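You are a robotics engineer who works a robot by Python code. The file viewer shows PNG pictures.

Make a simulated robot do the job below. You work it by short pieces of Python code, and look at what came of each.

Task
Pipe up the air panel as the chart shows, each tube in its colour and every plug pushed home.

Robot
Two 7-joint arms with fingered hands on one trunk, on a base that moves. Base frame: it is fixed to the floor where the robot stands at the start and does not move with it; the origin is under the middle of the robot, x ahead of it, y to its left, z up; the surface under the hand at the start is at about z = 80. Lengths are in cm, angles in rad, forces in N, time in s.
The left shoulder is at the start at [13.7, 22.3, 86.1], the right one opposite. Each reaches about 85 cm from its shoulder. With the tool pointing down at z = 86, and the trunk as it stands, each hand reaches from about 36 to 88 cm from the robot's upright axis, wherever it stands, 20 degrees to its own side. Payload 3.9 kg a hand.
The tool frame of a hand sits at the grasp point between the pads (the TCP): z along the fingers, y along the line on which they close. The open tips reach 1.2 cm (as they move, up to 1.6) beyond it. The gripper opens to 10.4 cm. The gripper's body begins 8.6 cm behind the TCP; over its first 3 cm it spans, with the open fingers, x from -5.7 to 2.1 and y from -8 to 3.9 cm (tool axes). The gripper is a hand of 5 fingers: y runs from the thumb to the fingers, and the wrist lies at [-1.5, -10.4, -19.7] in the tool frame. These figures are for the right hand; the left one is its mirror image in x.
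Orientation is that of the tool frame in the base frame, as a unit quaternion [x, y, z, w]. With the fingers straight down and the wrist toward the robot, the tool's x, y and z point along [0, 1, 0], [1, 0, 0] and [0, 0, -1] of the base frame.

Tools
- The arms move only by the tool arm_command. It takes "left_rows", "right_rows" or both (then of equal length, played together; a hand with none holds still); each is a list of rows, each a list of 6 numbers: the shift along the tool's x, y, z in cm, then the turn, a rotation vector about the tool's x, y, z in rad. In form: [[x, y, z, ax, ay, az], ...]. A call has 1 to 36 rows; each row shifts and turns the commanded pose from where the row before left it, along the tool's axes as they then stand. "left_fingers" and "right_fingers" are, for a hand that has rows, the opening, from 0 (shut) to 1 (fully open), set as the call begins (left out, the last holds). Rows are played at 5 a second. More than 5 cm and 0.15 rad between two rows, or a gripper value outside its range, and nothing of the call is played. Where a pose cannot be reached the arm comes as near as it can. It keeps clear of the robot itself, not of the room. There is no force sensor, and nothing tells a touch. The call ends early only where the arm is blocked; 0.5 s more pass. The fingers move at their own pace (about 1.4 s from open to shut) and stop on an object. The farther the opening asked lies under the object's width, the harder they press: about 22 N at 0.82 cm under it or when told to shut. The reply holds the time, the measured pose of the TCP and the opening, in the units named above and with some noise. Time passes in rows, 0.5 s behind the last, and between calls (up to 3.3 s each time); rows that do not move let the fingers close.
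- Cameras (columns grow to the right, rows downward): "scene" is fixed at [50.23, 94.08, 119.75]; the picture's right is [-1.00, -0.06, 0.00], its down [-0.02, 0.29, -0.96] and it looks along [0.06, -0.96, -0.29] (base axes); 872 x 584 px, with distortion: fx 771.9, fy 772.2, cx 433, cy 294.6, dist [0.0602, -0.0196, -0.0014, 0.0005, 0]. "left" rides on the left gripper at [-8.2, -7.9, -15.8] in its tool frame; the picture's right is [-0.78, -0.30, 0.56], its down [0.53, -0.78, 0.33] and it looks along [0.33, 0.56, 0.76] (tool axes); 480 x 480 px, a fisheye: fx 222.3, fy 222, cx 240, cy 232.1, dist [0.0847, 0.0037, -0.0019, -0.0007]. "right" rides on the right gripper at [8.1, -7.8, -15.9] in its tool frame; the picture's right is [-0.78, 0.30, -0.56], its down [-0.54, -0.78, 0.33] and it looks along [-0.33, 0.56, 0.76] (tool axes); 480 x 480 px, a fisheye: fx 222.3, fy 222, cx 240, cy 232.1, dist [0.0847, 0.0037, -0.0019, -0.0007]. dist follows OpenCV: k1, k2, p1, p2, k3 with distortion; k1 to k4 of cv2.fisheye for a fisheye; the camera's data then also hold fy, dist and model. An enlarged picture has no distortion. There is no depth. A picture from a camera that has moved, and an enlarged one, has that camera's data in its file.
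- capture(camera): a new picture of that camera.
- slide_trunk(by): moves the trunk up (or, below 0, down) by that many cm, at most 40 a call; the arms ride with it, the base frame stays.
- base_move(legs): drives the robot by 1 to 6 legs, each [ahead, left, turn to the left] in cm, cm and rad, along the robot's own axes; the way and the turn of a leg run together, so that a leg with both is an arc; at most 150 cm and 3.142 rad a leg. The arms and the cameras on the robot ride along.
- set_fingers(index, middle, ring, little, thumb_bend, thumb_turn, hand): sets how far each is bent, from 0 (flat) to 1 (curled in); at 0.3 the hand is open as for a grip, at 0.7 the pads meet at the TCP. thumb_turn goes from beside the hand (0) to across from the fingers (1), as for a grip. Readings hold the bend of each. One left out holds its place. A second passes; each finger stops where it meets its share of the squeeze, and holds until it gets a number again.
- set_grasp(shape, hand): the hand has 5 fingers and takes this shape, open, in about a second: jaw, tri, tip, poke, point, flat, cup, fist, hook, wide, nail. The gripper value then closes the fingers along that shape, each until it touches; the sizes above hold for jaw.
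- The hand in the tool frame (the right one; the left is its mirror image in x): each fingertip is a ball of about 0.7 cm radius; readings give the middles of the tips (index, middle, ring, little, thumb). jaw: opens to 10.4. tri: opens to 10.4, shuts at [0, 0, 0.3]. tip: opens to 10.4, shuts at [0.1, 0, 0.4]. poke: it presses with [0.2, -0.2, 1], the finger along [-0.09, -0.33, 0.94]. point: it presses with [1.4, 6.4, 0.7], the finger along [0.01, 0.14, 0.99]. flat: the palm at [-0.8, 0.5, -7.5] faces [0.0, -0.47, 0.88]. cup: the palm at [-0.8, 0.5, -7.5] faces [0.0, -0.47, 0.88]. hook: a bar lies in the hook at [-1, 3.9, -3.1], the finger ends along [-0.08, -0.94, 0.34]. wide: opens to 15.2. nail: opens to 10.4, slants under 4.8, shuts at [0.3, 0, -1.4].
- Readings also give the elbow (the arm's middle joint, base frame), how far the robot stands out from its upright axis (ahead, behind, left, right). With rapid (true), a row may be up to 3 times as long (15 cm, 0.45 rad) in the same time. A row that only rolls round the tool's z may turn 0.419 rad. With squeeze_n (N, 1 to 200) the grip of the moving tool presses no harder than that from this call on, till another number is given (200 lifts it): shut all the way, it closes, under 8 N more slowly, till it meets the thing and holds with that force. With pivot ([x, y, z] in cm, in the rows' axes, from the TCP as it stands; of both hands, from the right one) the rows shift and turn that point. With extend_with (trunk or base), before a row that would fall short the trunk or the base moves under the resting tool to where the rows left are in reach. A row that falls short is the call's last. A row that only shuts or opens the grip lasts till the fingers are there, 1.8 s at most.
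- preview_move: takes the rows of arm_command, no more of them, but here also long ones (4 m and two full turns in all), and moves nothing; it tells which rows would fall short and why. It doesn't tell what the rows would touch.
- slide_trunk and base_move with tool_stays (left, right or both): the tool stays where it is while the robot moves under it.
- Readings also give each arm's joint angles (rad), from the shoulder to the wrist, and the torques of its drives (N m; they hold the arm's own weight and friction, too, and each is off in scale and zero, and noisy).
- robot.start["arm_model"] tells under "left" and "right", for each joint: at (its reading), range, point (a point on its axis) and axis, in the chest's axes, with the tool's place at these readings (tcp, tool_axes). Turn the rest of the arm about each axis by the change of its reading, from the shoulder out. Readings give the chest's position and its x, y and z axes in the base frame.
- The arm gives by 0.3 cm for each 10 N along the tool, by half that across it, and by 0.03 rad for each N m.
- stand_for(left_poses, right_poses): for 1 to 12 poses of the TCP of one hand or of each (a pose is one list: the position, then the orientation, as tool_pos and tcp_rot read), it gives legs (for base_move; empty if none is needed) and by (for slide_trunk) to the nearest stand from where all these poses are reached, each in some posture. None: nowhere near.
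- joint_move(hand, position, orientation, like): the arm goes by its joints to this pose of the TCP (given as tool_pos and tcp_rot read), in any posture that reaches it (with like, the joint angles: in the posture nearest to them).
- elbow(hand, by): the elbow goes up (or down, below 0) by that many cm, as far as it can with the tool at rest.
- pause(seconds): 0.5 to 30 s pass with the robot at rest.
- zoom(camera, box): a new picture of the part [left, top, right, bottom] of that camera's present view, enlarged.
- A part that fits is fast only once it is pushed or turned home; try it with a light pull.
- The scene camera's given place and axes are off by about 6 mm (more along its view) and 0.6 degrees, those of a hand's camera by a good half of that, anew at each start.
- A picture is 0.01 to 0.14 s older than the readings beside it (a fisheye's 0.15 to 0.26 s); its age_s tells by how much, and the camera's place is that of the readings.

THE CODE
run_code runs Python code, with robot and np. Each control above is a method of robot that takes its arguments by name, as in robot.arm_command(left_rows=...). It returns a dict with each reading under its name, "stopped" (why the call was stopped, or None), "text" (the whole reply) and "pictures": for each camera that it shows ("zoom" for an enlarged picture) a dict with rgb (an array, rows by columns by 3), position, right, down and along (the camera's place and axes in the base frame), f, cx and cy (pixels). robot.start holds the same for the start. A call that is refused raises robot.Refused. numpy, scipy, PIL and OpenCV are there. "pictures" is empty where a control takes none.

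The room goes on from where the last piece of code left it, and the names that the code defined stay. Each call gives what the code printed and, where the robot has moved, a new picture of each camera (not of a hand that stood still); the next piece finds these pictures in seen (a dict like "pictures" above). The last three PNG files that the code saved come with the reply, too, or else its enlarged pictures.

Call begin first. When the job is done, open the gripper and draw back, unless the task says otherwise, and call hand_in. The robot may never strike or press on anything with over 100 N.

Request:
begin()

```text
The code runs in /workdir/runs/start0.
t: 0.0
left_tool_pos: [59.92, 7.2, 104.13]
left_tcp_rot: [0.707, 0.707, 0.0, -0.001]
left_width: 10.37
left_shape: jaw
left_bend: [0.3, 0.3, 0.3, 0.3, 0.3, 0.97]
left_fingertips: [[-0.59, 5.83, 0.35], [1.05, 5.9, 0.4], [2.81, 5.97, 0.05], [4.25, 5.79, -1.91], [-0.02, -5.86, 0.23]]
left_joint angles: [2.545, 0.251, -1.004, 1.241, 1.237, -2.014, 0.874]
left_joint torques: [16.72, 0.5, 5.83, -1.44, -0.45, 0.45, -0.02]
left_elbow: [41.51, 29.05, 102.63]
right_tool_pos: [45.67, -35.8, 109.65]
right_tcp_rot: [0.707, 0.707, 0.0, -0.001]
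right_width: 10.37
right_shape: jaw
right_bend: [0.3, 0.3, 0.3, 0.3, 0.3, 0.97]
right_fingertips: [[0.63, 5.85, 0.31], [-1.12, 5.94, 0.37], [-2.8, 5.95, -0.02], [-4.39, 5.71, -1.91], [-0.08, -5.91, 0.23]]
right_joint angles: [0.564, 2.339, 0.66, 1.419, -0.939, 1.618, -2.824]
right_joint torques: [6.96, 10.61, 4.91, -3.42, -0.36, -0.91, 0.06]
right_elbow: [13.26, -44.91, 110.03]
trunk travel left (down, up): [-2.5, 36.6]
robot x, y, heading: [0.5, 0.31, -0.001]
stands out: [67.6, 46.2, 36.7, 52.8]
chest position: [10.44, -0.18, 87.83]
chest axes: [[0.8897, 0.0006, -0.4566], [0.0, 1.0, 0.0012], [0.4566, -0.0011, 0.8897]]
at 0 s; pictures: scene, right, left
```

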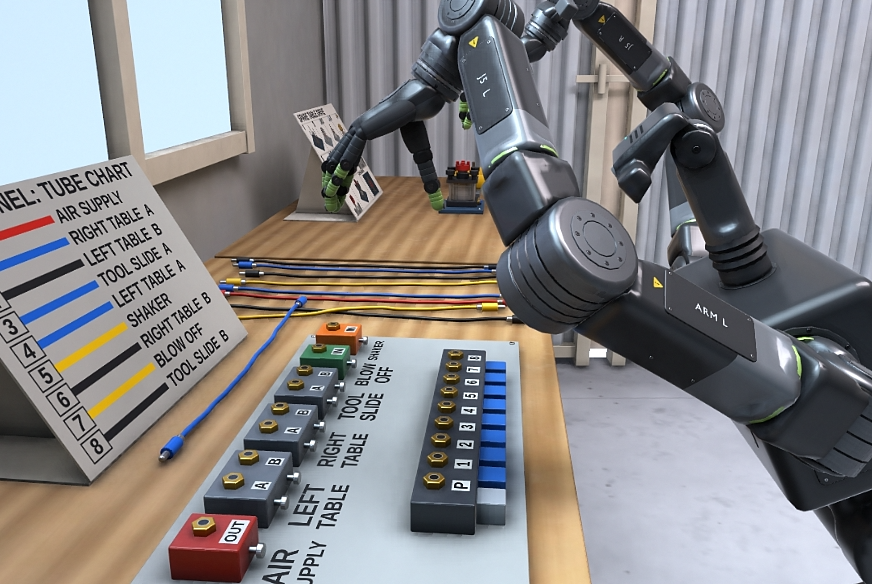

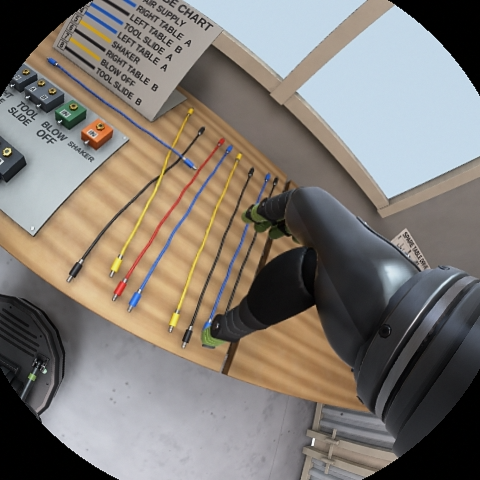

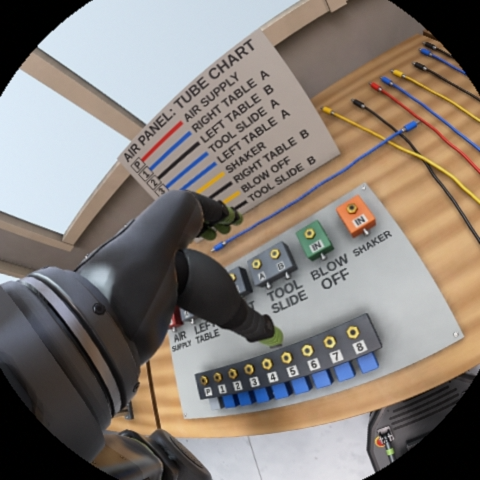

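```python
import json
print(robot.start.keys())
print(robot.start['arm_model'])
for k,p in robot.start['pictures'].items():
    print(k,{a:(b if a!='rgb' else b.shape) for a,b in p.items()})
r=robot.zoom(camera='scene',box=[0,140,280,500])
r=robot.zoom(camera='scene',box=[140,300,540,584])
r=robot.zoom(camera='left',box=[100,20,350,270])
```

```text
dict_keys(['stopped', 'text', 't', 'left_tool_pos', 'left_tcp_rot', 'left_width', 'left_shape', 'left_bend', 'left_fingertips', 'left_joint angles', 'left_joint torques', 'left_elbow', 'right_tool_pos', 'right_tcp_rot', 'right_width', 'right_shape', 'right_bend', 'right_fingertips', 'right_joint angles', 'right_joint torques', 'right_elbow', 'trunk travel left (down, up)', 'robot x, y, heading', 'stands out', 'chest position', 'chest axes', 'pictures', 'arm_model'])
{'left': {'at': [2.54504, 0.25063, -1.00339, 1.24058, 1.23814, -2.01428, 0.87389], 'range': [[-1.15192, 2.96706], [-0.40143, 2.56563], [-2.56563, 2.56563], [0.03491, 2.51327], [-2.86234, 2.86234], [-2.00713, 2.00713], [-3.00197, 3.00197]], 'point': [[3.71, 15.46, -0.05], [3.71, 22.41, -0.06], [9.03, 24.86, 7.83], [20.8, 28.93, 27.2], [20.72, 23.23, 35.27], [17.93, 9.01, 49.86], [22.89, 9.01, 47.48]], 'axis': [[-0.0006, -1.0, 0.0011], [-0.8292, 0.0011, 0.559], [-0.5416, -0.2487, -0.803], [0.7735, -0.5214, -0.3603], [0.1357, 0.6915, -0.7095], [-0.3326, -0.6428, -0.6901], [-0.9012, 0.001, 0.4334]], 'slides': [False, False, False, False, False, False, False], 'tcp': [36.26, 7.49, 37.13], 'tool_axes': [[0.0004, 1.0, -0.0015], [0.8885, 0.0003, 0.4589], [0.4589, -0.0015, -0.8885]]}, 'right': {'at': [0.56322, 2.33839, 0.65973, 1.41895, -0.93899, 1.61879, -2.82429], 'range': [[-1.15192, 2.96706], [-0.40143, 2.56563], [-2.56563, 2.56563], [0.03491, 2.51327], [-2.86234, 2.86234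], [-2.00713, 2.00713], [-3.00197, 3.00197]], 'point': [[3.69, -15.25, -0.02], [3.68, -22.2, -0.01], [0.02, -29.26, 5.76], [-7.68, -44.89, 20.8], [-4.97, -43.42, 30.19], [2.61, -36.99, 48.19], [7.57, -36.99, 45.8]], 'axis': [[-0.0006, -1.0, 0.0011], [-0.8438, -0.0001, -0.5367], [-0.3731, -0.7187, 0.5868], [-0.822, 0.5494, 0.1503], [0.369, 0.3126, 0.8753], [-0.1353, 0.9498, -0.2822], [0.9008, -0.0007, -0.4342]], 'slides': [False, False, False, False, False, False, False], 'tcp': [20.93, -35.51, 35.44], 'tool_axes': [[0.0002, 1.0, -0.0012], [0.8889, 0.0003, 0.4581], [0.4581, -0.0011, -0.8889]]}}
scene {'position': array([ 50.23,  94.08, 119.75]), 'right': array([-0.9981, -0.0608,  0.    ]), 'down': array([-0.0175,  0.2874, -0.9576]), 'along': array([ 0.0583, -0.9559, -0.288 ]), 'f': 771.9, 'cx': 433.0, 'cy': 294.6, 'fy': 772.2, 'dist': array([ 0.0602, -0.0196, -0.0014,  0.0005,  0.    ]), 'model': 'radial', 'age_s': 0.089, 'rgb': (584, 872, 3)}
right {'position': array([ 37.93, -27.63, 125.47]), 'right': array([ 0.2968, -0.7764,  0.5561]), 'down': array([-0.7775, -0.5345, -0.3313]), 'along': array([ 0.5545, -0.334 , -0.7623]), 'f': 222.3, 'cx': 240.0, 'cy': 232.1, 'fy': 222.0, 'dist': array([ 0.0847,  0.0037, -0.0019, -0.0007]), 'model': 'fisheye', 'age_s': 0.203, 'rgb': (480, 480, 3)}
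left {'position': array([ 52.06,  -0.92, 119.85]), 'right': array([-0.2975, -0.7759, -0.5563]), 'down': array([-0.7773,  0.5352, -0.3307]), 'along': array([ 0.5543,  0.3341, -0.7623]), 'f': 222.3, 'cx': 240.0, 'cy': 232.1, 'fy': 222.0, 'dist': array([ 0.0847,  0.0037, -0.0019, -0.0007]), 'model': 'fisheye', 'age_s': 0.195, 'rgb': (480, 480, 3)}
at 0 s; pictures: 002_zoom.png, 003_zoom.png, 004_zoom.png
```

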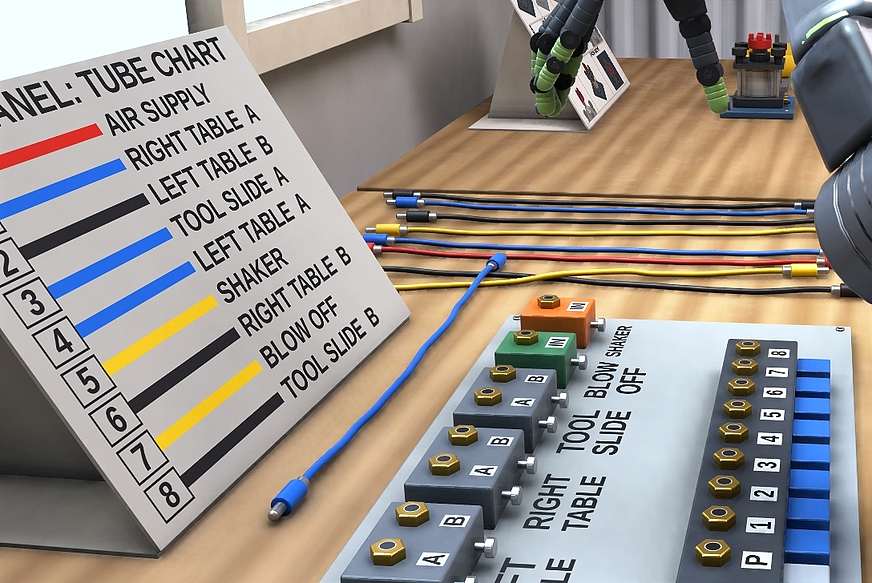

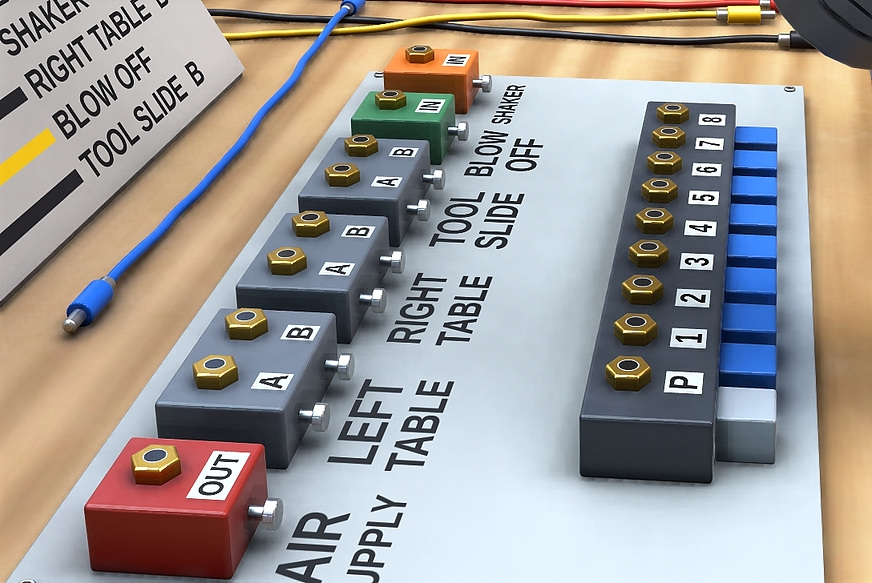

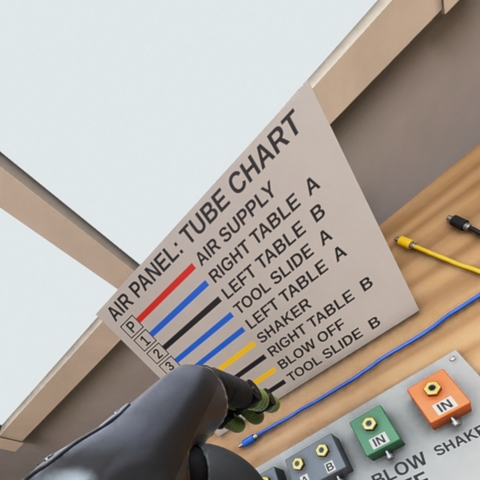

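```python
import cv2, time
from PIL import Image
from scipy.spatial.transform import Rotation as Rot
np.set_printoptions(precision=3,suppress=True,linewidth=150)
def camR(p): return np.array([p['right'],p['down'],p['along']]).T
def ray(p,uv):
    uv=np.array(uv,float).reshape(-1,1,2)
    K=np.array([[p['f'],0,p['cx']],[0,p.get('fy',p['f']),p['cy']],[0,0,1.]])
    m=p.get('model')
    if m=='fisheye':
        x=(uv[:,0,0]-K[0,2])/K[0,0]; y=(uv[:,0,1]-K[1,2])/K[1,1]
        td=np.hypot(x,y); th=td.copy(); k=p['dist']
        for i in range(20):
            f=th*(1+k[0]*th**2+k[1]*th**4+k[2]*th**6+k[3]*th**8)-td
            df=1+3*k[0]*th**2+5*k[1]*th**4+7*k[2]*th**6+9*k[3]*th**8
            th-=f/df
        s=np.sin(th)/np.maximum(td,1e-9)
        d=np.c_[x*s,y*s,np.cos(th)]
    else:
        D=np.array(p['dist']) if m=='radial' else np.zeros(5)
        n=cv2.undistortPoints(uv,K,D)[:,0]
        d=np.c_[n,np.ones(len(n))]
    d=d@camR(p).T
    d/=np.linalg.norm(d,axis=1)[:,None]
    return d if len(d)>1 else d[0]
def proj(p,X):
    X=np.array(X,float).reshape(-1,3)
    c=(X-p['position'])@np.linalg.inv(camR(p)).T
    m=p.get('model'); fy=p.get('fy',p['f'])
    if m=='fisheye':
        r=np.hypot(c[:,0],c[:,1]); th=np.arctan2(r,c[:,2]); k=p['dist']
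        td=th*(1+k[0]*th**2+k[1]*th**4+k[2]*th**6+k[3]*th**8)
        s=td/np.maximum(r,1e-9)
        uv=np.c_[c[:,0]*s*p['f']+p['cx'],c[:,1]*s*fy+p['cy']]
    else:
        K=np.array([[p['f'],0,p['cx']],[0,fy,p['cy']],[0,0,1.]])
        D=np.array(p['dist']) if m=='radial' else np.zeros(5)
        uv=cv2.projectPoints(c,np.zeros(3),np.zeros(3),K,D)[0][:,0]
    return uv if len(uv)>1 else uv[0]
def onz(p,uv,z):
    d=ray(p,uv); o=np.array(p['position'])
    if d.ndim==1: return o+d*(z-o[2])/d[2]
    return o+d*((z-o[2])/d[:,2])[:,None]
def tri(obs):
    A=np.zeros((3,3));b=np.zeros(3)
    for p,uv in obs:
        d=ray(p,uv);M=np.eye(3)-np.outer(d,d);A+=M;b+=M@p['position']
    X=np.linalg.solve(A,b)
    return X,[round(float(np.linalg.norm(np.cross(X-p['position'],ray(p,uv)))),3) for p,uv in obs]
def Z(cam,box):
    return robot.zoom(camera=cam,box=[int(round(b)) for b in box])['pictures']['zoom']
def save(name,img): Image.fromarray(np.ascontiguousarray(img)).save(name)
z1=Z('scene',[140,415,240,482]); z2=Z('scene',[400,430,500,497]); z3=Z('right',[40,90,300,350])
print({a:(b if a!='rgb' else b.shape) for a,b in z1.items()})
print({a:(b if a!='rgb' else b.shape) for a,b in z3.items()})
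```

```text
{'position': array([ 50.23,  94.08, 119.75]), 'right': array([-0.998, -0.061,  0.   ]), 'down': array([-0.018,  0.287, -0.958]), 'along': array([ 0.058, -0.956, -0.288]), 'f': 6743.7, 'cx': 2543.3, 'cy': -1044.3, 'age_s': 0.089, 'rgb': (583, 872, 3)}
{'position': array([ 37.93, -27.63, 125.47]), 'right': array([ 0.297, -0.776,  0.556]), 'down': array([-0.777, -0.534, -0.331]), 'along': array([ 0.554, -0.334, -0.762]), 'f': 287.5, 'cx': 384.1, 'cy': 267.9, 'age_s': 0.203, 'rgb': (480, 480, 3)}
at 0 s; pictures: 005_zoom.png, 006_zoom.png, 007_zoom.png
```

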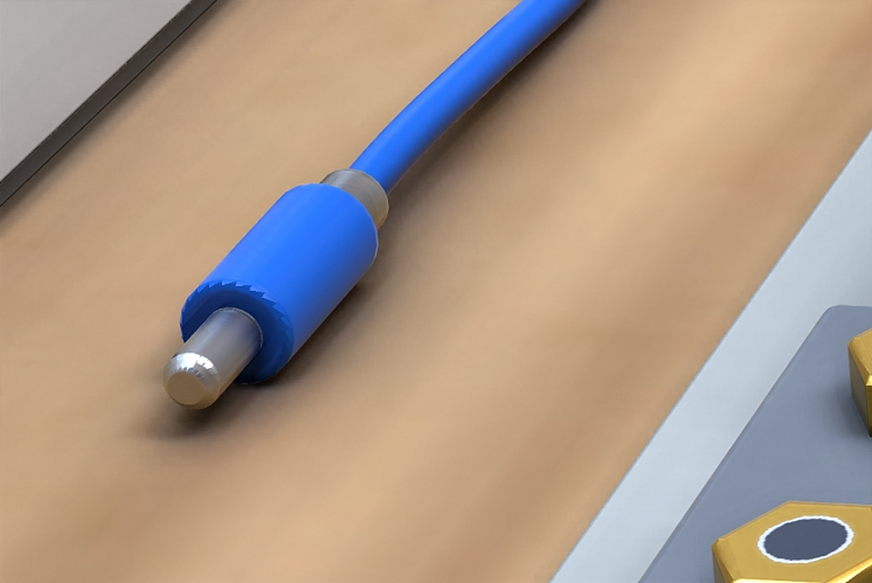

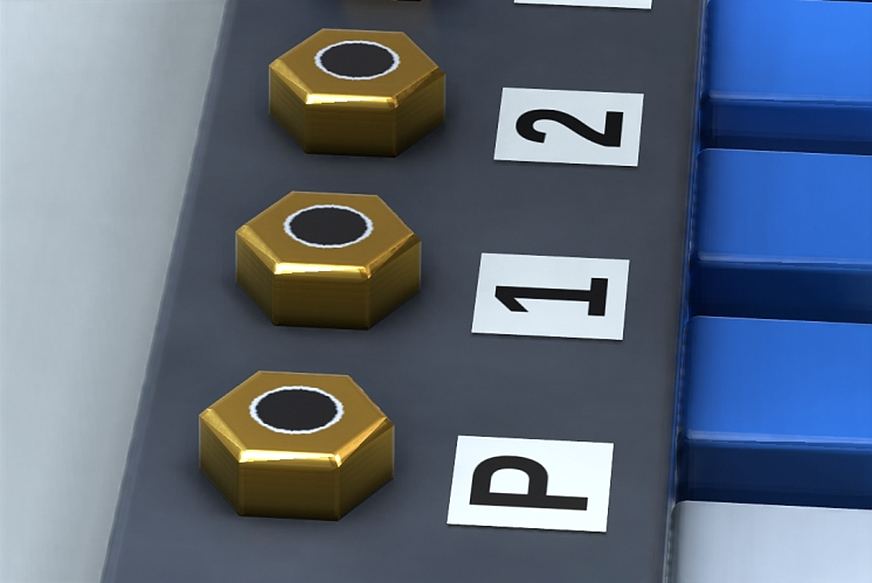

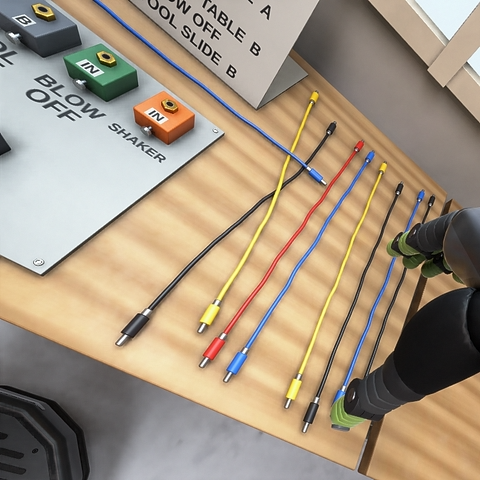

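```python
zl1=Z('left',[190,300,400,420]); zl2=Z('left',[210,170,390,320]); zs1=Z('scene',[160,300,520,541])
```

```text
at 0 s; pictures: 008_zoom.png, 009_zoom.png, 010_zoom.png
```

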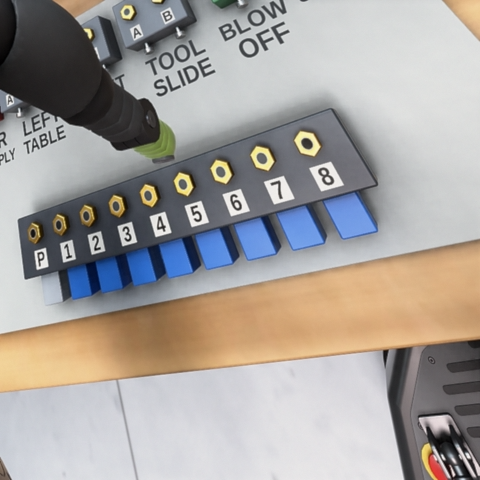

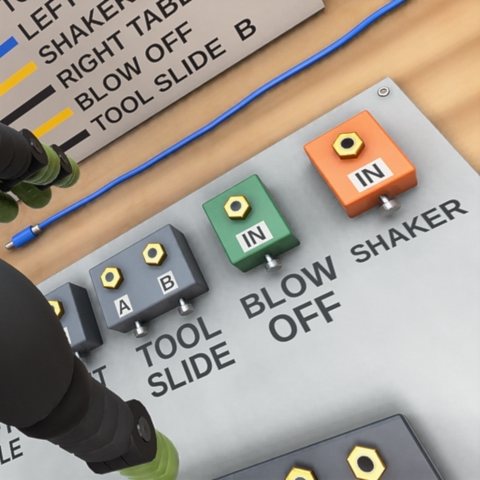

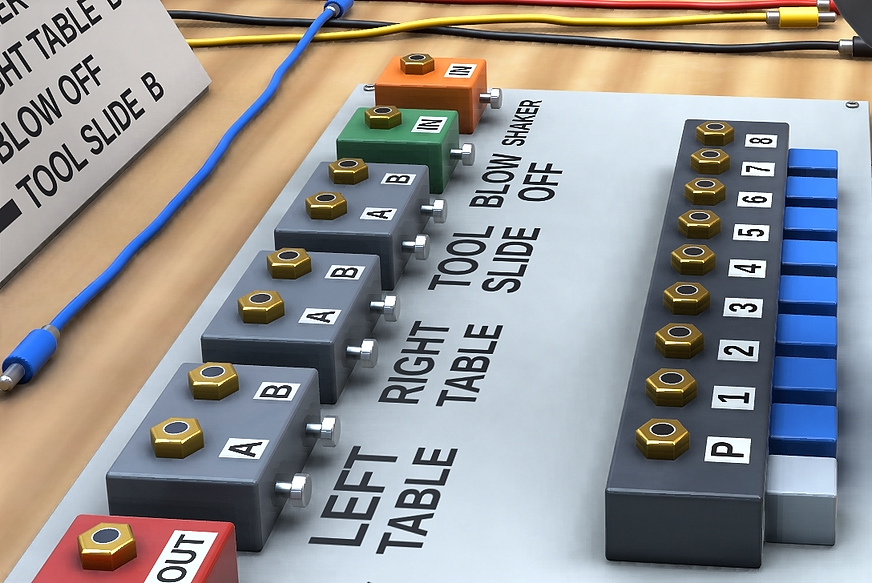

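```python
sc={'P':(662,429),'1':(671,378),'2':(680,333),'3':(686,290),'4':(692,252),'5':(699,217),'6':(705,184),'7':(710,154),'8':(715,127),
'SH':(417,58),'BO':(382,111),'TB':(348,164),'TA':(325,199),'RB':(288,256),'RA':(260,299),'LB':(213,372),'LA':(176,429),'AS':(107,536)}
l1={'P':(33,232),'1':(58,224),'2':(86,215),'3':(116,206),'4':(148,195),'5':(183,184),'6':(221,171),'7':(262,158),'8':(307,144)}
l2={'SH':(348,144),'BO':(236,206),'TB':(154,253),'TA':(111,277)}
for k in sc:
    if k in l1: print(k,tri([(zs1,sc[k]),(zl1,l1[k])]))
    elif k in l2: print(k,tri([(zs1,sc[k]),(zl2,l2[k])]))
for k in sc: print(k,onz(zs1,sc[k],83.5))
for n,uv in dict(k1=(135,325),y1=(210,315),r=(214,349),b=(236,364),y2=(294,389),k2=(311,413),y1f=(315,96),k1f=(332,127),rf=(359,146),bf=(370,157),y2f=(383,167),k2f=(400,188),b3f=(421,195),k3f=(432,201),b0=(316,176)).items():
    print(n,onz(z3,uv,80.6))
```

```text
P (array([53.376, 33.382, 84.655]), [0.491, 0.491])
1 (array([53.236, 29.702, 84.734]), [0.507, 0.507])
2 (array([53.081, 25.951, 84.721]), [0.509, 0.509])
3 (array([52.947, 22.184, 84.794]), [0.581, 0.581])
4 (array([52.854, 18.457, 84.824]), [0.589, 0.589])
5 (array([52.69 , 14.725, 84.862]), [0.599, 0.599])
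6 (array([52.573, 10.961, 84.925]), [0.585, 0.585])
7 (array([52.436,  7.282, 84.998]), [0.615, 0.615])
8 (array([52.281,  3.624, 85.034]), [0.643, 0.643])
SH (array([69.447, -5.954, 84.809]), [0.794, 0.794])
BO (array([69.789,  2.429, 84.734]), [0.751, 0.751])
TB (array([70.005,  9.642, 84.657]), [0.747, 0.747])
TA (array([70.18 , 13.823, 84.591]), [0.735, 0.735])
P [53.988 31.353 83.5  ]
1 [53.869 27.406 83.5  ]
2 [53.708 23.553 83.5  ]
3 [53.652 19.506 83.5  ]
4 [53.566 15.579 83.5  ]
5 [53.409 11.625 83.5  ]
6 [53.278  7.566 83.5  ]
7 [53.172  3.561 83.5  ]
8 [53.042 -0.337 83.5  ]
SH [ 71.114 -10.677  83.5  ]
BO [71.375 -1.669 83.5  ]
TB [71.549  6.049 83.5  ]
TA [71.677 10.571 83.5  ]
RB [71.842 17.122 83.5  ]
RA [71.956 21.5   83.5  ]
LB [72.105 28.025 83.5  ]
LA [72.218 32.463 83.5  ]
AS [72.382 39.567 83.5  ]
k1 [ 42.826 -19.664  80.6  ]
y1 [ 47.555 -25.739  80.6  ]
r [ 43.973 -28.593  80.6  ]
b [ 43.414 -31.992  80.6  ]
y2 [ 43.517 -40.799  80.6  ]
k2 [ 41.56  -44.656  80.6  ]
y1f [ 98.885 -16.559  80.6  ]
k1f [ 94.393 -23.234  80.6  ]
rf [ 95.375 -30.28   80.6  ]
bf [ 94.874 -33.715  80.6  ]
y2f [ 95.128 -37.56   80.6  ]
k2f [ 93.151 -43.656  80.6  ]
b3f [ 96.316 -49.67   80.6  ]
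k3f [ 97.362 -53.298  80.6  ]
b0 [ 79.646 -26.448  80.6  ]
at 0 s; pictures: none, as the robot has not moved
```

```python
import os
print(os.cpu_count())
S={'r':robot.start}
def upd(r):
    if 'left_tool_pos' in r or 'right_tool_pos' in r:
        d=dict(S['r']); d.update(r); S['r']=d
    if r.get('stopped'): print('STOPPED:',r['stopped'])
    return r
def pose(h):
    r=S['r']; return np.array(r[h+'_tool_pos'],float),Rot.from_quat(r[h+'_tcp_rot']).as_matrix()
def rows_to(p0,R0,p1,R1,ds=4.0,da=0.13,nmin=1):
    rv=Rot.from_matrix(R0.T@R1).as_rotvec()
    n=max(nmin,int(np.ceil(np.linalg.norm(p1-p0)/ds)),int(np.ceil(np.linalg.norm(rv)/da)))
    rows=[];R=R0.copy();dR=Rot.from_rotvec(rv/n).as_matrix()
    for i in range(n):
        rows.append([float(v) for v in np.r_[R.T@((p1-p0)/n),rv/n]]);R=R@dR
    return rows
t0=time.time();r=robot.pause(seconds=0.5);print(time.time()-t0);print(r['text'])
t0=time.time();r=robot.capture(camera='left');print(time.time()-t0);print(r['text'],r.keys())
t0=time.time();r=robot.zoom(camera='left',box=[200,200,280,280]);print(time.time()-t0);print(r['text'],r.keys())
r=robot.preview_move(left_rows=[[0,0,-3,0,0,0]]);print(r)
```

```text
2
0.40114545822143555
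t: 0.5
left_tool_pos: [59.93, 7.2, 104.12]
left_tcp_rot: [0.707, 0.707, -0.001, -0.002]
left_width: 10.37
left_shape: jaw
left_bend: [0.3, 0.3, 0.3, 0.3, 0.3, 0.97]
left_fingertips: [[-0.59, 5.83, 0.35], [1.05, 5.9, 0.4], [2.81, 5.97, 0.05], [4.25, 5.79, -1.91], [-0.02, -5.86, 0.23]]
left_joint angles: [2.545, 0.25, -1.004, 1.239, 1.237, -2.014, 0.873]
left_joint torques: [16.85, -0.27, 5.86, -1.09, -0.53, 0.45, -0.02]
left_elbow: [41.51, 29.05, 102.63]
right_tool_pos: [45.68, -35.82, 109.61]
right_tcp_rot: [0.707, 0.707, 0.0, -0.001]
right_width: 10.37
right_shape: jaw
right_bend: [0.3, 0.3, 0.3, 0.3, 0.3, 0.97]
right_fingertips: [[0.63, 5.85, 0.31], [-1.12, 5.94, 0.37], [-2.8, 5.95, -0.02], [-4.39, 5.71, -1.91], [-0.08, -5.91, 0.23]]
right_joint angles: [0.562, 2.337, 0.66, 1.419, -0.939, 1.62, -2.824]
right_joint torques: [6.56, 10.16, 4.96, -3.4, -0.34, -0.89, 0.03]
right_elbow: [13.26, -44.91, 110.03]
trunk travel left (down, up): [-2.5, 36.6]
robot x, y, heading: [0.5, 0.31, -0.001]
stands out: [67.6, 46.2, 36.6, 52.8]
chest position: [10.44, -0.18, 87.83]
chest axes: [[0.8897, 0.0006, -0.4566], [0.0, 1.0, 0.0013], [0.4566, -0.0011, 0.8897]]
1.141679048538208
taken dict_keys(['stopped', 'text', 'taken', 'pictures'])
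0.868351936340332
5.88 times; it has an f, cx and cy of its own dict_keys(['stopped', 'text', '5.88 times; it has an f, cx and cy of its own', 'pictures'])
{'stopped': None, 'text': 'every row is in reach\nleft fingertips at the last pose, as now bent (base frame): [[65.7, 6.7, 106.9], [65.8, 8.4, 106.8], [65.9, 10.1, 107.2], [65.6, 11.6, 109.1], [54.0, 7.3, 107.0]]', 'every row is in reach': '', 'left fingertips at the last pose, as now bent (base frame)': [[65.7, 6.7, 106.9], [65.8, 8.4, 106.8], [65.9, 10.1, 107.2], [65.6, 11.6, 109.1], [54.0, 7.3, 107.0]], 'pictures': {}}
at 1 s; pictures: scene, 013_zoom.png
```

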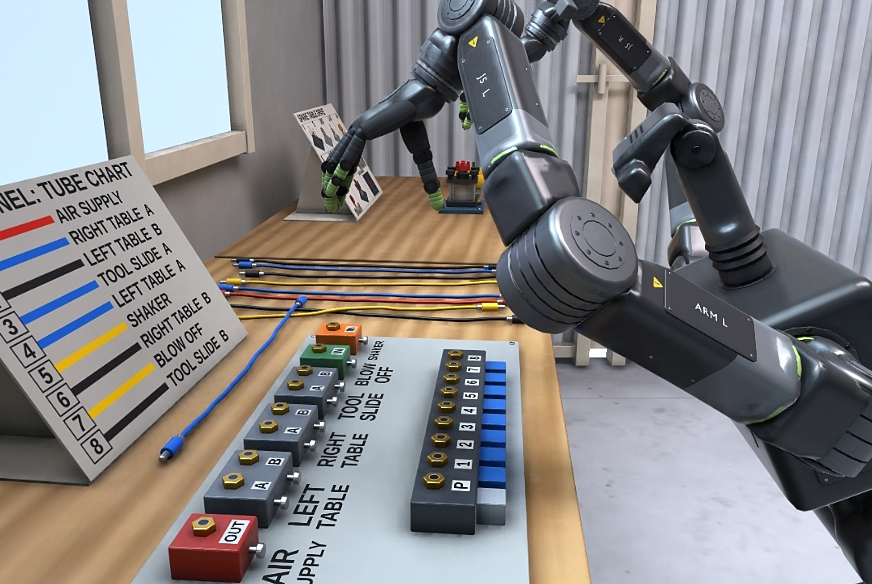

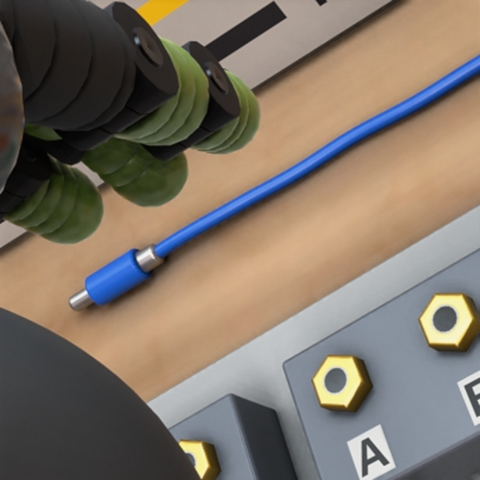

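```python
AM=robot.start['arm_model']
def rotm(ax,a):
    x,y,z=ax;c=np.cos(a);s=np.sin(a);C=1-c
    return np.array([[c+x*x*C,x*y*C-z*s,x*z*C+y*s],[y*x*C+z*s,c+y*y*C,y*z*C-x*s],[z*x*C-y*s,z*y*C+x*s,c+z*z*C]])
_AM={h:dict(at=np.array(m['at']),rng=np.array(m['range']),pt=np.array(m['point']),ax=np.array(m['axis'])/np.linalg.norm(m['axis'],axis=1)[:,None],tcp=np.array(m['tcp']),R=Rot.from_matrix(np.array(m['tool_axes']).T).as_matrix()) for h,m in AM.items()}
def chest():
    r=S['r'];return np.array(r['chest position']),np.array(r['chest axes']).T
def fk(h,q,ch=None):
    m=_AM[h];cp,cR=ch if ch is not None else chest()
    R=cR.copy();t=cp.copy();P=[];A=[]
    for i in range(7):
        P.append(R@m['pt'][i]+t);A.append(R@m['ax'][i])
        Ri=rotm(m['ax'][i],q[i]-m['at'][i]);t=t+R@(m['pt'][i]-Ri@m['pt'][i]);R=R@Ri
    return R@m['tcp']+t,R@m['R'],np.array(P),np.array(A)
r=upd(robot.slide_trunk(by=20));print(r['text'])
for h in('left','right'):
    p,R,P,A=fk(h,S['r'][h+'_joint angles']);print(p,pose(h)[0]);print(P)
```

```text
t: 3.5
left_tool_pos: [60.21, 7.27, 124.04]
left_tcp_rot: [0.707, 0.707, -0.002, -0.001]
left_width: 10.37
left_shape: jaw
left_bend: [0.3, 0.3, 0.3, 0.3, 0.3, 0.97]
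left_fingertips: [[-0.59, 5.83, 0.35], [1.05, 5.9, 0.4], [2.81, 5.97, 0.05], [4.25, 5.79, -1.91], [-0.02, -5.86, 0.23]]
left_joint angles: [1.984, 0.08, -0.78, 0.934, 0.812, -1.908, 0.579]
left_joint torques: [20.17, 1.63, 4.66, 2.96, -0.28, 0.55, 0.0]
left_elbow: [34.73, 23.55, 121.81]
right_tool_pos: [45.7, -35.78, 129.41]
right_tcp_rot: [0.707, 0.707, -0.002, -0.003]
right_width: 10.4
right_shape: jaw
right_bend: [0.3, 0.3, 0.3, 0.3, 0.3, 0.97]
right_fingertips: [[0.63, 5.85, 0.31], [-1.12, 5.94, 0.37], [-2.8, 5.95, -0.02], [-4.39, 5.71, -1.91], [-0.08, -5.91, 0.23]]
right_joint angles: [-0.031, 2.419, 0.586, 1.33, -0.916, 1.384, -2.89]
right_joint torques: [12.03, 10.11, 6.03, -3.77, -0.27, -0.79, 0.1]
right_elbow: [8.89, -43.18, 135.22]
trunk travel left (down, up): [-22.5, 16.6]
robot x, y, heading: [0.5, 0.31, -0.001]
stands out: [67.8, 40.5, 31.3, 51.0]
chest position: [0.09, -0.11, 110.85]
chest axes: [[0.9946, 0.0002, -0.1037], [0.0, 1.0, 0.0014], [0.1037, -0.0014, 0.9946]]
[ 59.697   7.309 124.193] [ 60.21   7.27 124.04]
[[  3.775  15.351 110.437]
 [  3.773  22.301 110.44 ]
 [ 13.092  23.089 113.455]
 [ 34.521  23.508 121.876]
 [ 40.405  19.464 128.705]
 [ 49.267   8.844 143.921]
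 [ 52.578   8.839 139.528]]
[ 45.278 -35.697 129.673] [ 45.7  -35.78 129.41]
[[  3.758 -15.359 110.426]
 [  3.752 -22.309 110.43 ]
 [  4.724 -28.808 117.735]
 [  8.714 -43.151 135.289]
 [ 16.935 -42.272 140.704]
 [ 34.869 -37.238 149.412]
 [ 38.175 -37.224 145.01 ]]
at 4 s; pictures: scene, right, left
```

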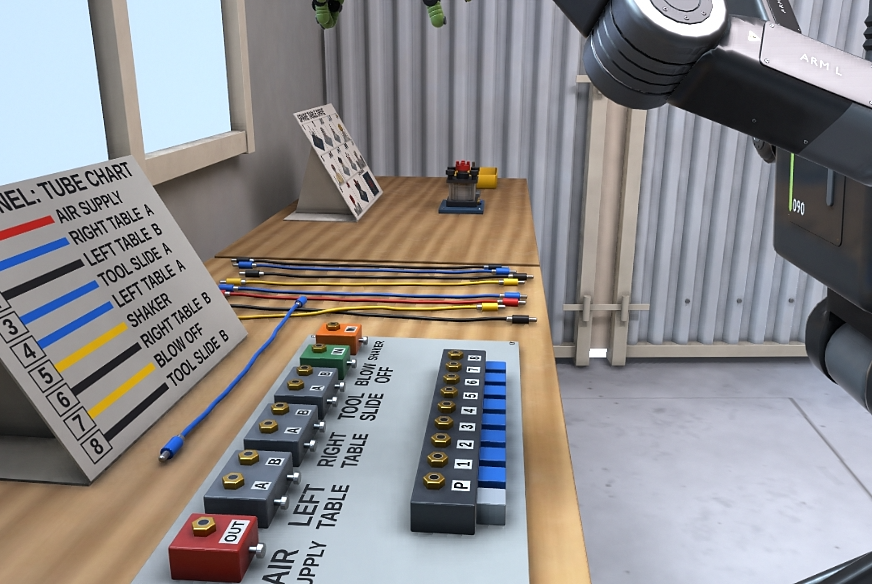

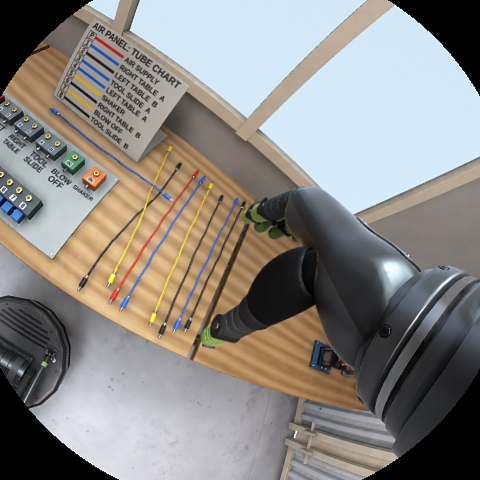

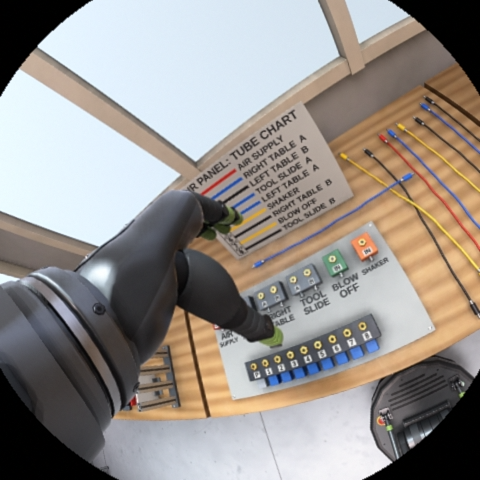

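```python
PORT0={k:onz(zs1,sc[k],84.5) for k in sc}
def rect(p,c,half=2.0,res=0.02,ex=(0,-1,0),ey=(-1,0,0)):
    n=int(2*half/res)+1;g=(np.arange(n)-(n-1)/2)*res
    U,V=np.meshgrid(g,g);X=np.array(c)+U[...,None]*np.array(ex)+V[...,None]*np.array(ey)
    uv=proj(p,X.reshape(-1,3)).reshape(n,n,2).astype(np.float32)
    return cv2.remap(p['rgb'],uv[...,0],uv[...,1],cv2.INTER_CUBIC),X
def findhole(p,c,half=2.0):
    res=0.02
    im,X=rect(p,c,half,res);f=im.astype(np.float32)
    brass=np.clip(((f[...,0]+f[...,1])/2-f[...,2])/(f.sum(2)/3+25),0,0.6)*(f[...,1]>0.62*f[...,0])*(f[...,1]<1.05*f[...,0])
    g=(np.arange(71)-35)*res;rr=np.hypot(*np.meshgrid(g,g))
    T=np.where(rr<0.38,-1/(rr<0.38).sum(),np.where((rr>0.48)&(rr<0.68),1/((rr>0.48)&(rr<0.68)).sum(),0)).astype(np.float32)
    sc_=cv2.filter2D(brass.astype(np.float32),-1,T,borderType=cv2.BORDER_CONSTANT)
    sc_[:30]=-1;sc_[-30:]=-1;sc_[:,:30]=-1;sc_[:,-30:]=-1
    i,j=np.unravel_index(sc_.argmax(),sc_.shape);s=sc_[i,j]
    # refine on the dark disc's rim
    gray=cv2.GaussianBlur(f[...,2]*0.6+f[...,1]*0.4,(0,0),1.0);cx,cy=float(j),float(i)
    for it in range(3):
        an=np.linspace(0,2*np.pi,48,endpoint=False);rs=np.arange(10,25,0.25)
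        pr=cv2.remap(gray,(cx+np.outer(np.cos(an),rs)).astype(np.float32),(cy+np.outer(np.sin(an),rs)).astype(np.float32),cv2.INTER_LINEAR)
        d=pr[:,8:]-pr[:,:-8];re=rs[4:-4][d.argmax(1)]
        A=np.c_[np.ones(48),np.cos(an),np.sin(an),np.cos(2*an),np.sin(2*an)];w=np.ones(48)
        for _ in range(5):
            co=np.linalg.lstsq(A*w[:,None],re*w,rcond=None)[0];e=re-A@co;w=1/np.sqrt(1+(e/0.7)**2)
        cx+=co[1];cy+=co[2]
    n=im.shape[0];Xc=np.array(c)+(cx-(n-1)/2)*res*np.array([0,-1,0])+(cy-(n-1)/2)*res*np.array([-1,0,0])
    vis=im.copy();cv2.circle(vis,(int(round(cx)),int(round(cy))),2,(255,0,0),-1)
    return Xc,float(s),float(co[0]*res),float(np.median(abs(e))*res),vis
def boxfor(p,pts,m=12,minw=None):
    uv=proj(p,pts).reshape(-1,2);H,W=p['rgb'].shape[:2]
    c=(uv.min(0)+uv.max(0))/2;wh=uv.max(0)-uv.min(0)+2*m
    w=max(wh[0],wh[1]*W/H,minw or W/6);h=w*H/W
    c[0]=np.clip(c[0],w/2,W-w/2);c[1]=np.clip(c[1],h/2,H-h/2)
    return [c[0]-w/2,c[1]-h/2,c[0]+w/2,c[1]+h/2]
def sheet(ims,cols=6,sz=None):
    if sz: ims=[cv2.resize(i,(sz,sz),interpolation=cv2.INTER_AREA) for i in ims]
    ims=list(ims)
    while len(ims)%cols: ims.append(np.zeros_like(ims[0]))
    return np.vstack([np.hstack(ims[i:i+cols]) for i in range(0,len(ims),cols)])
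SC=robot.start['pictures']['scene']
GROUPS=[['P','1','2','3'],['4','5','6','7','8'],['AS','LA','LB'],['RA','RB','TA','TB'],['BO','SH']]
OBS=[] # (camera, port, picture, uv, view id)
vs=[]
for g in GROUPS:
    z=Z('scene',boxfor(SC,[PORT0[k] for k in g],20))
    for k in g:
        X,s,rad,e,v=findhole(z,PORT0[k]);vs.append(v);print(k,X,round(s,2),round(rad,3),round(e,3))
        OBS.append(('scene',k,{a:b for a,b in z.items() if a!='rgb'},proj(z,X),0))
save('a.png',sheet(vs,6,140))
```

```text
P [53.87  33.107 84.5  ] 0.58 0.41 0.003
1 [53.759 29.259 84.5  ] 0.58 0.41 0.003
2 [53.648 25.408 84.5  ] 0.57 0.412 0.002
3 [53.536 21.549 84.5  ] 0.55 0.413 0.002
4 [53.424 17.672 84.5  ] 0.54 0.412 0.003
5 [53.312 13.8   84.5  ] 0.52 0.411 0.003
6 [53.197  9.923 84.5  ] 0.51 0.412 0.003
7 [53.087  6.071 84.5  ] 0.5 0.412 0.003
8 [52.97   2.183 84.5  ] 0.49 0.409 0.004
AS [71.819 41.064 84.5  ] 0.52 0.412 0.003
LA [71.641 34.084 84.5  ] 0.51 0.412 0.003
LB [71.53  29.831 84.5  ] 0.5 0.412 0.003
RA [71.369 23.413 84.5  ] 0.51 0.412 0.003
RB [71.253 19.155 84.5  ] 0.51 0.412 0.004
TA [71.091 12.714 84.5  ] 0.49 0.411 0.002
TB [70.977  8.442 84.5  ] 0.48 0.412 0.003
BO [70.787  0.86  84.5  ] 0.45 0.409 0.003
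SH [70.566 -7.906 84.5  ] 0.43 0.407 0.004
at 4 s; pictures: a.png
```

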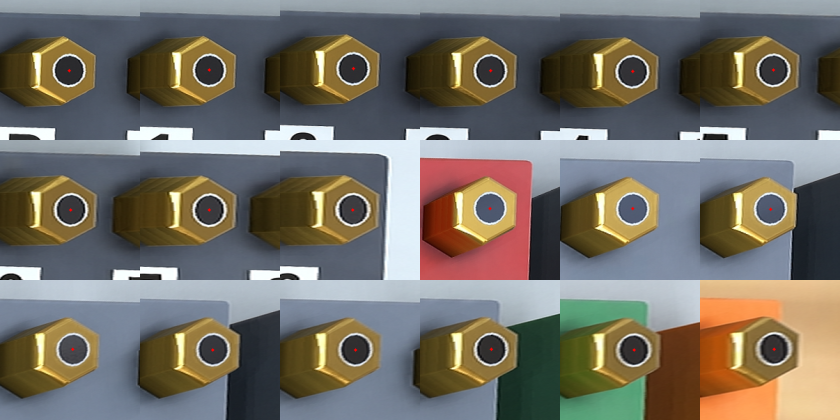

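```python
RD=np.array([[0,1,0],[1,0,0],[0,0,-1.]]).T
def Rz(d): return Rot.from_euler('z',d,degrees=True).as_matrix()
def Rx(d): return Rot.from_euler('x',d,degrees=True).as_matrix()
def Ry(d): return Rot.from_euler('y',d,degrees=True).as_matrix()
def play(h,rows,f=None,check=True,**kw):
    r=None
    for i in range(0,len(rows),36):
        rr=rows[i:i+36]
        if check:
            t=robot.preview_move(**{h+'_rows':rr})['text']
            if not t.startswith('every row is in reach'): raise RuntimeError('preview: '+t)
        a={h+'_rows':rr}
        if f is not None: a[h+'_fingers']=float(f)
        r=upd(robot.arm_command(**a,**kw))
        if r.get('stopped'): break
    return r
def go(h,p,R=None,f=None,ds=4.0,da=0.13,nmin=1,check=True,**kw):
    p0,R0=pose(h)
    if R is None:R=R0
    return play(h,rows_to(p0,R0,np.array(p,float),R,ds,da,nmin),f,check,**kw)
def st(h):
    p,R=pose(h);r=S['r'];print(h,p,'z',R[:,2],'y',R[:,1],'w',r[h+'_width'],'q',r[h+'_joint angles'])
def cap(c): return robot.capture(camera=c)['pictures'][c]
VID=[0];VIEWS={}
def calview(h,groups=GROUPS,PORT=None,cor=lambda p:p):
    PORT=PORT or PORT0
    VID[0]+=1;p=cap(h);vs=[];VIEWS[VID[0]]=(h,pose(h),p)
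    for g in groups:
        pts=[PORT[k] for k in g];uv=proj(p,pts).reshape(-1,2)
        if (np.linalg.norm(uv-[240,232],axis=1)>205).any(): continue
        z=Z(h,boxfor(p,pts,16))
        for k in g:
            X,s,rad,e,v=findhole(z,PORT[k],2.4)
            ok=s>0.25 and 0.36<rad<0.46 and e<0.012
            if not ok: v=v//2
            vs.append(v)
            if ok: OBS.append((h,k,{a:b for a,b in z.items() if a!='rgb'},proj(z,X),VID[0]))
    print('view',VID[0],sum(o[4]==VID[0] for o in OBS),'of',len(vs))
    return vs
r=go('left',[60,10,104],RD@Rx(-15));st('left');print(r['text'])
vs=calview('left');save('a.png',sheet(vs,9,95))
```

```text
left [ 59.87  10.38 103.91] z [ 0.259 -0.001 -0.966] y [0.966 0.006 0.259] w 10.37 q [1.45, 0.473, -0.962, 1.772, 0.627, -1.641, 0.946]
t: 5.7
left_tool_pos: [59.87, 10.38, 103.91]
left_tcp_rot: [0.699, 0.703, 0.092, 0.093]
left_width: 10.37
left_shape: jaw
left_bend: [0.3, 0.3, 0.3, 0.3, 0.3, 0.97]
left_fingertips: [[-0.59, 5.83, 0.35], [1.05, 5.9, 0.4], [2.81, 5.97, 0.05], [4.25, 5.79, -1.91], [-0.02, -5.86, 0.23]]
left_joint angles: [1.45, 0.473, -0.962, 1.772, 0.627, -1.641, 0.946]
left_joint torques: [18.5, 0.82, 8.27, 2.1, -0.69, 0.52, -0.05]
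left_elbow: [33.33, 35.84, 105.1]
right_tool_pos: [45.57, -35.79, 129.53]
right_tcp_rot: [0.706, 0.708, -0.001, -0.002]
right_width: 10.4
right_shape: jaw
right_bend: [0.3, 0.3, 0.3, 0.3, 0.3, 0.97]
right_fingertips: [[0.63, 5.85, 0.31], [-1.12, 5.94, 0.37], [-2.8, 5.95, -0.02], [-4.39, 5.71, -1.91], [-0.08, -5.91, 0.23]]
right_joint angles: [-0.035, 2.414, 0.588, 1.339, -0.922, 1.381, -2.885]
right_joint torques: [11.19, 10.28, 5.79, -3.83, -0.31, -0.88, 0.06]
right_elbow: [9.0, -43.12, 135.53]
left joints allow a turn about the tool's z of: [2.618, -2.443]
trunk travel left (down, up): [-22.5, 16.6]
robot x, y, heading: [0.5, 0.31, -0.001]
stands out: [66.8, 40.4, 43.2, 51.1]
chest position: [0.1, -0.08, 111.03]
chest axes: [[0.995, 0.0001, -0.1], [0.0, 1.0, 0.0008], [0.1, -0.0008, 0.995]]
view 1 15 of 18
at 6 s; pictures: scene, left, a.png
```

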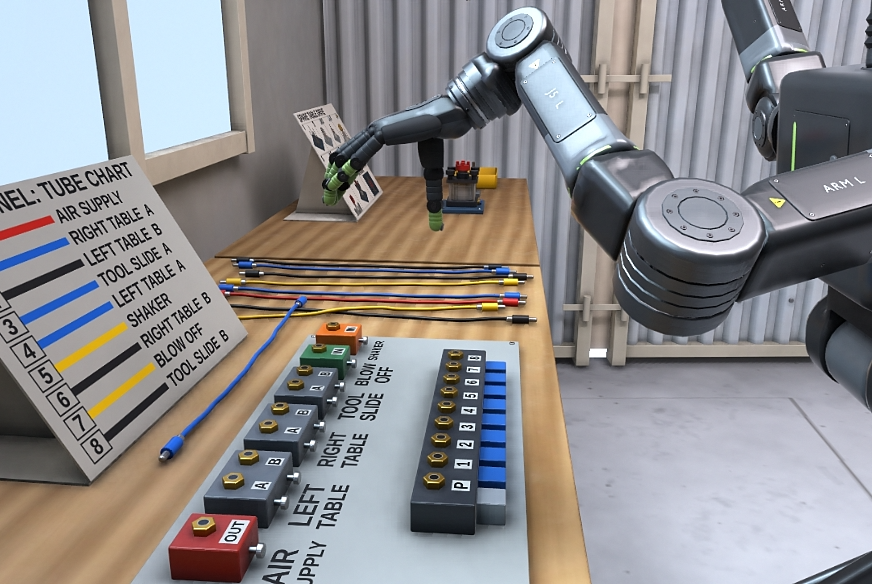

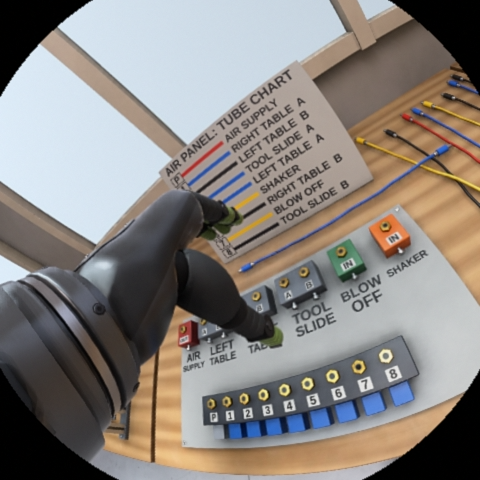

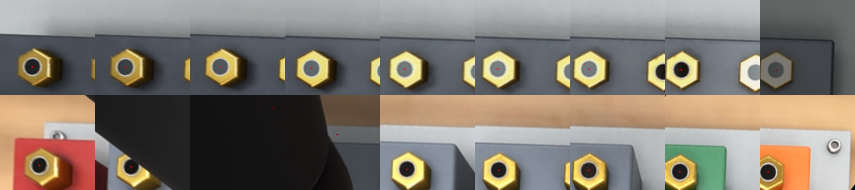

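```python
PORT1={k:v+np.array([0,-1.2,0]) for k,v in PORT0.items()}
allv=[]
for p,R in [([58,28,102],RD@Rx(-10)),([60,30,100],Rz(-45)@RD@Rx(-10)),([62,12,100],Rz(-50)@RD@Rx(-5)),([60,4,102],Rz(30)@RD@Rx(-15)),([62,20,100],RD@Rx(-15)@Ry(-30)),([62,18,104],RD@Rx(-15)@Ry(25))]:
    try:
        go('left',p,R);upd(robot.pause(seconds=0.5));st('left')
        allv+=calview('left',PORT=PORT1)
    except RuntimeError as e: print(e)
save('a.png',sheet(allv,18,48))
```

```text
left [ 57.94  27.75 102.39] z [ 0.175  0.002 -0.985] y [ 0.985 -0.004  0.175] w 10.37 q [1.323, 0.885, -0.784, 1.815, 0.901, -1.491, 0.668]
view 2 3 of 11
left [60.01 29.88 99.92] z [ 0.129 -0.119 -0.984] y [ 0.696 -0.697  0.176] w 10.37 q [1.29, 0.878, -0.695, 1.377, 1.543, -1.319, -0.447]
view 3 6 of 18
left [ 61.9   12.27 100.05] z [ 0.054 -0.072 -0.996] y [ 0.639 -0.764  0.09 ] w 10.37 q [1.443, 0.524, -0.873, 1.333, 1.363, -1.351, -0.204]
view 4 1 of 11
left [ 60.22   3.72 102.03] z [ 0.219  0.133 -0.967] y [0.838 0.483 0.256] w 10.37 q [1.604, 0.133, -1.23, 1.463, 0.497, -1.965, 1.459]
view 5 10 of 18
left [61.84 20.07 99.74] z [ 0.224 -0.496 -0.839] y [0.966 0.    0.258] w 10.37 q [1.253, 0.911, -0.902, 1.702, 1.147, -0.908, 0.813]
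view 6 5 of 18
left [ 62.1   17.84 104.23] z [ 0.236  0.42  -0.877] y [0.966 0.002 0.26 ] w 10.37 q [1.665, 0.515, -1.288, 1.662, 0.579, -1.712, 0.826]
view 7 8 of 11
at 21 s; pictures: scene, left, a.png
```

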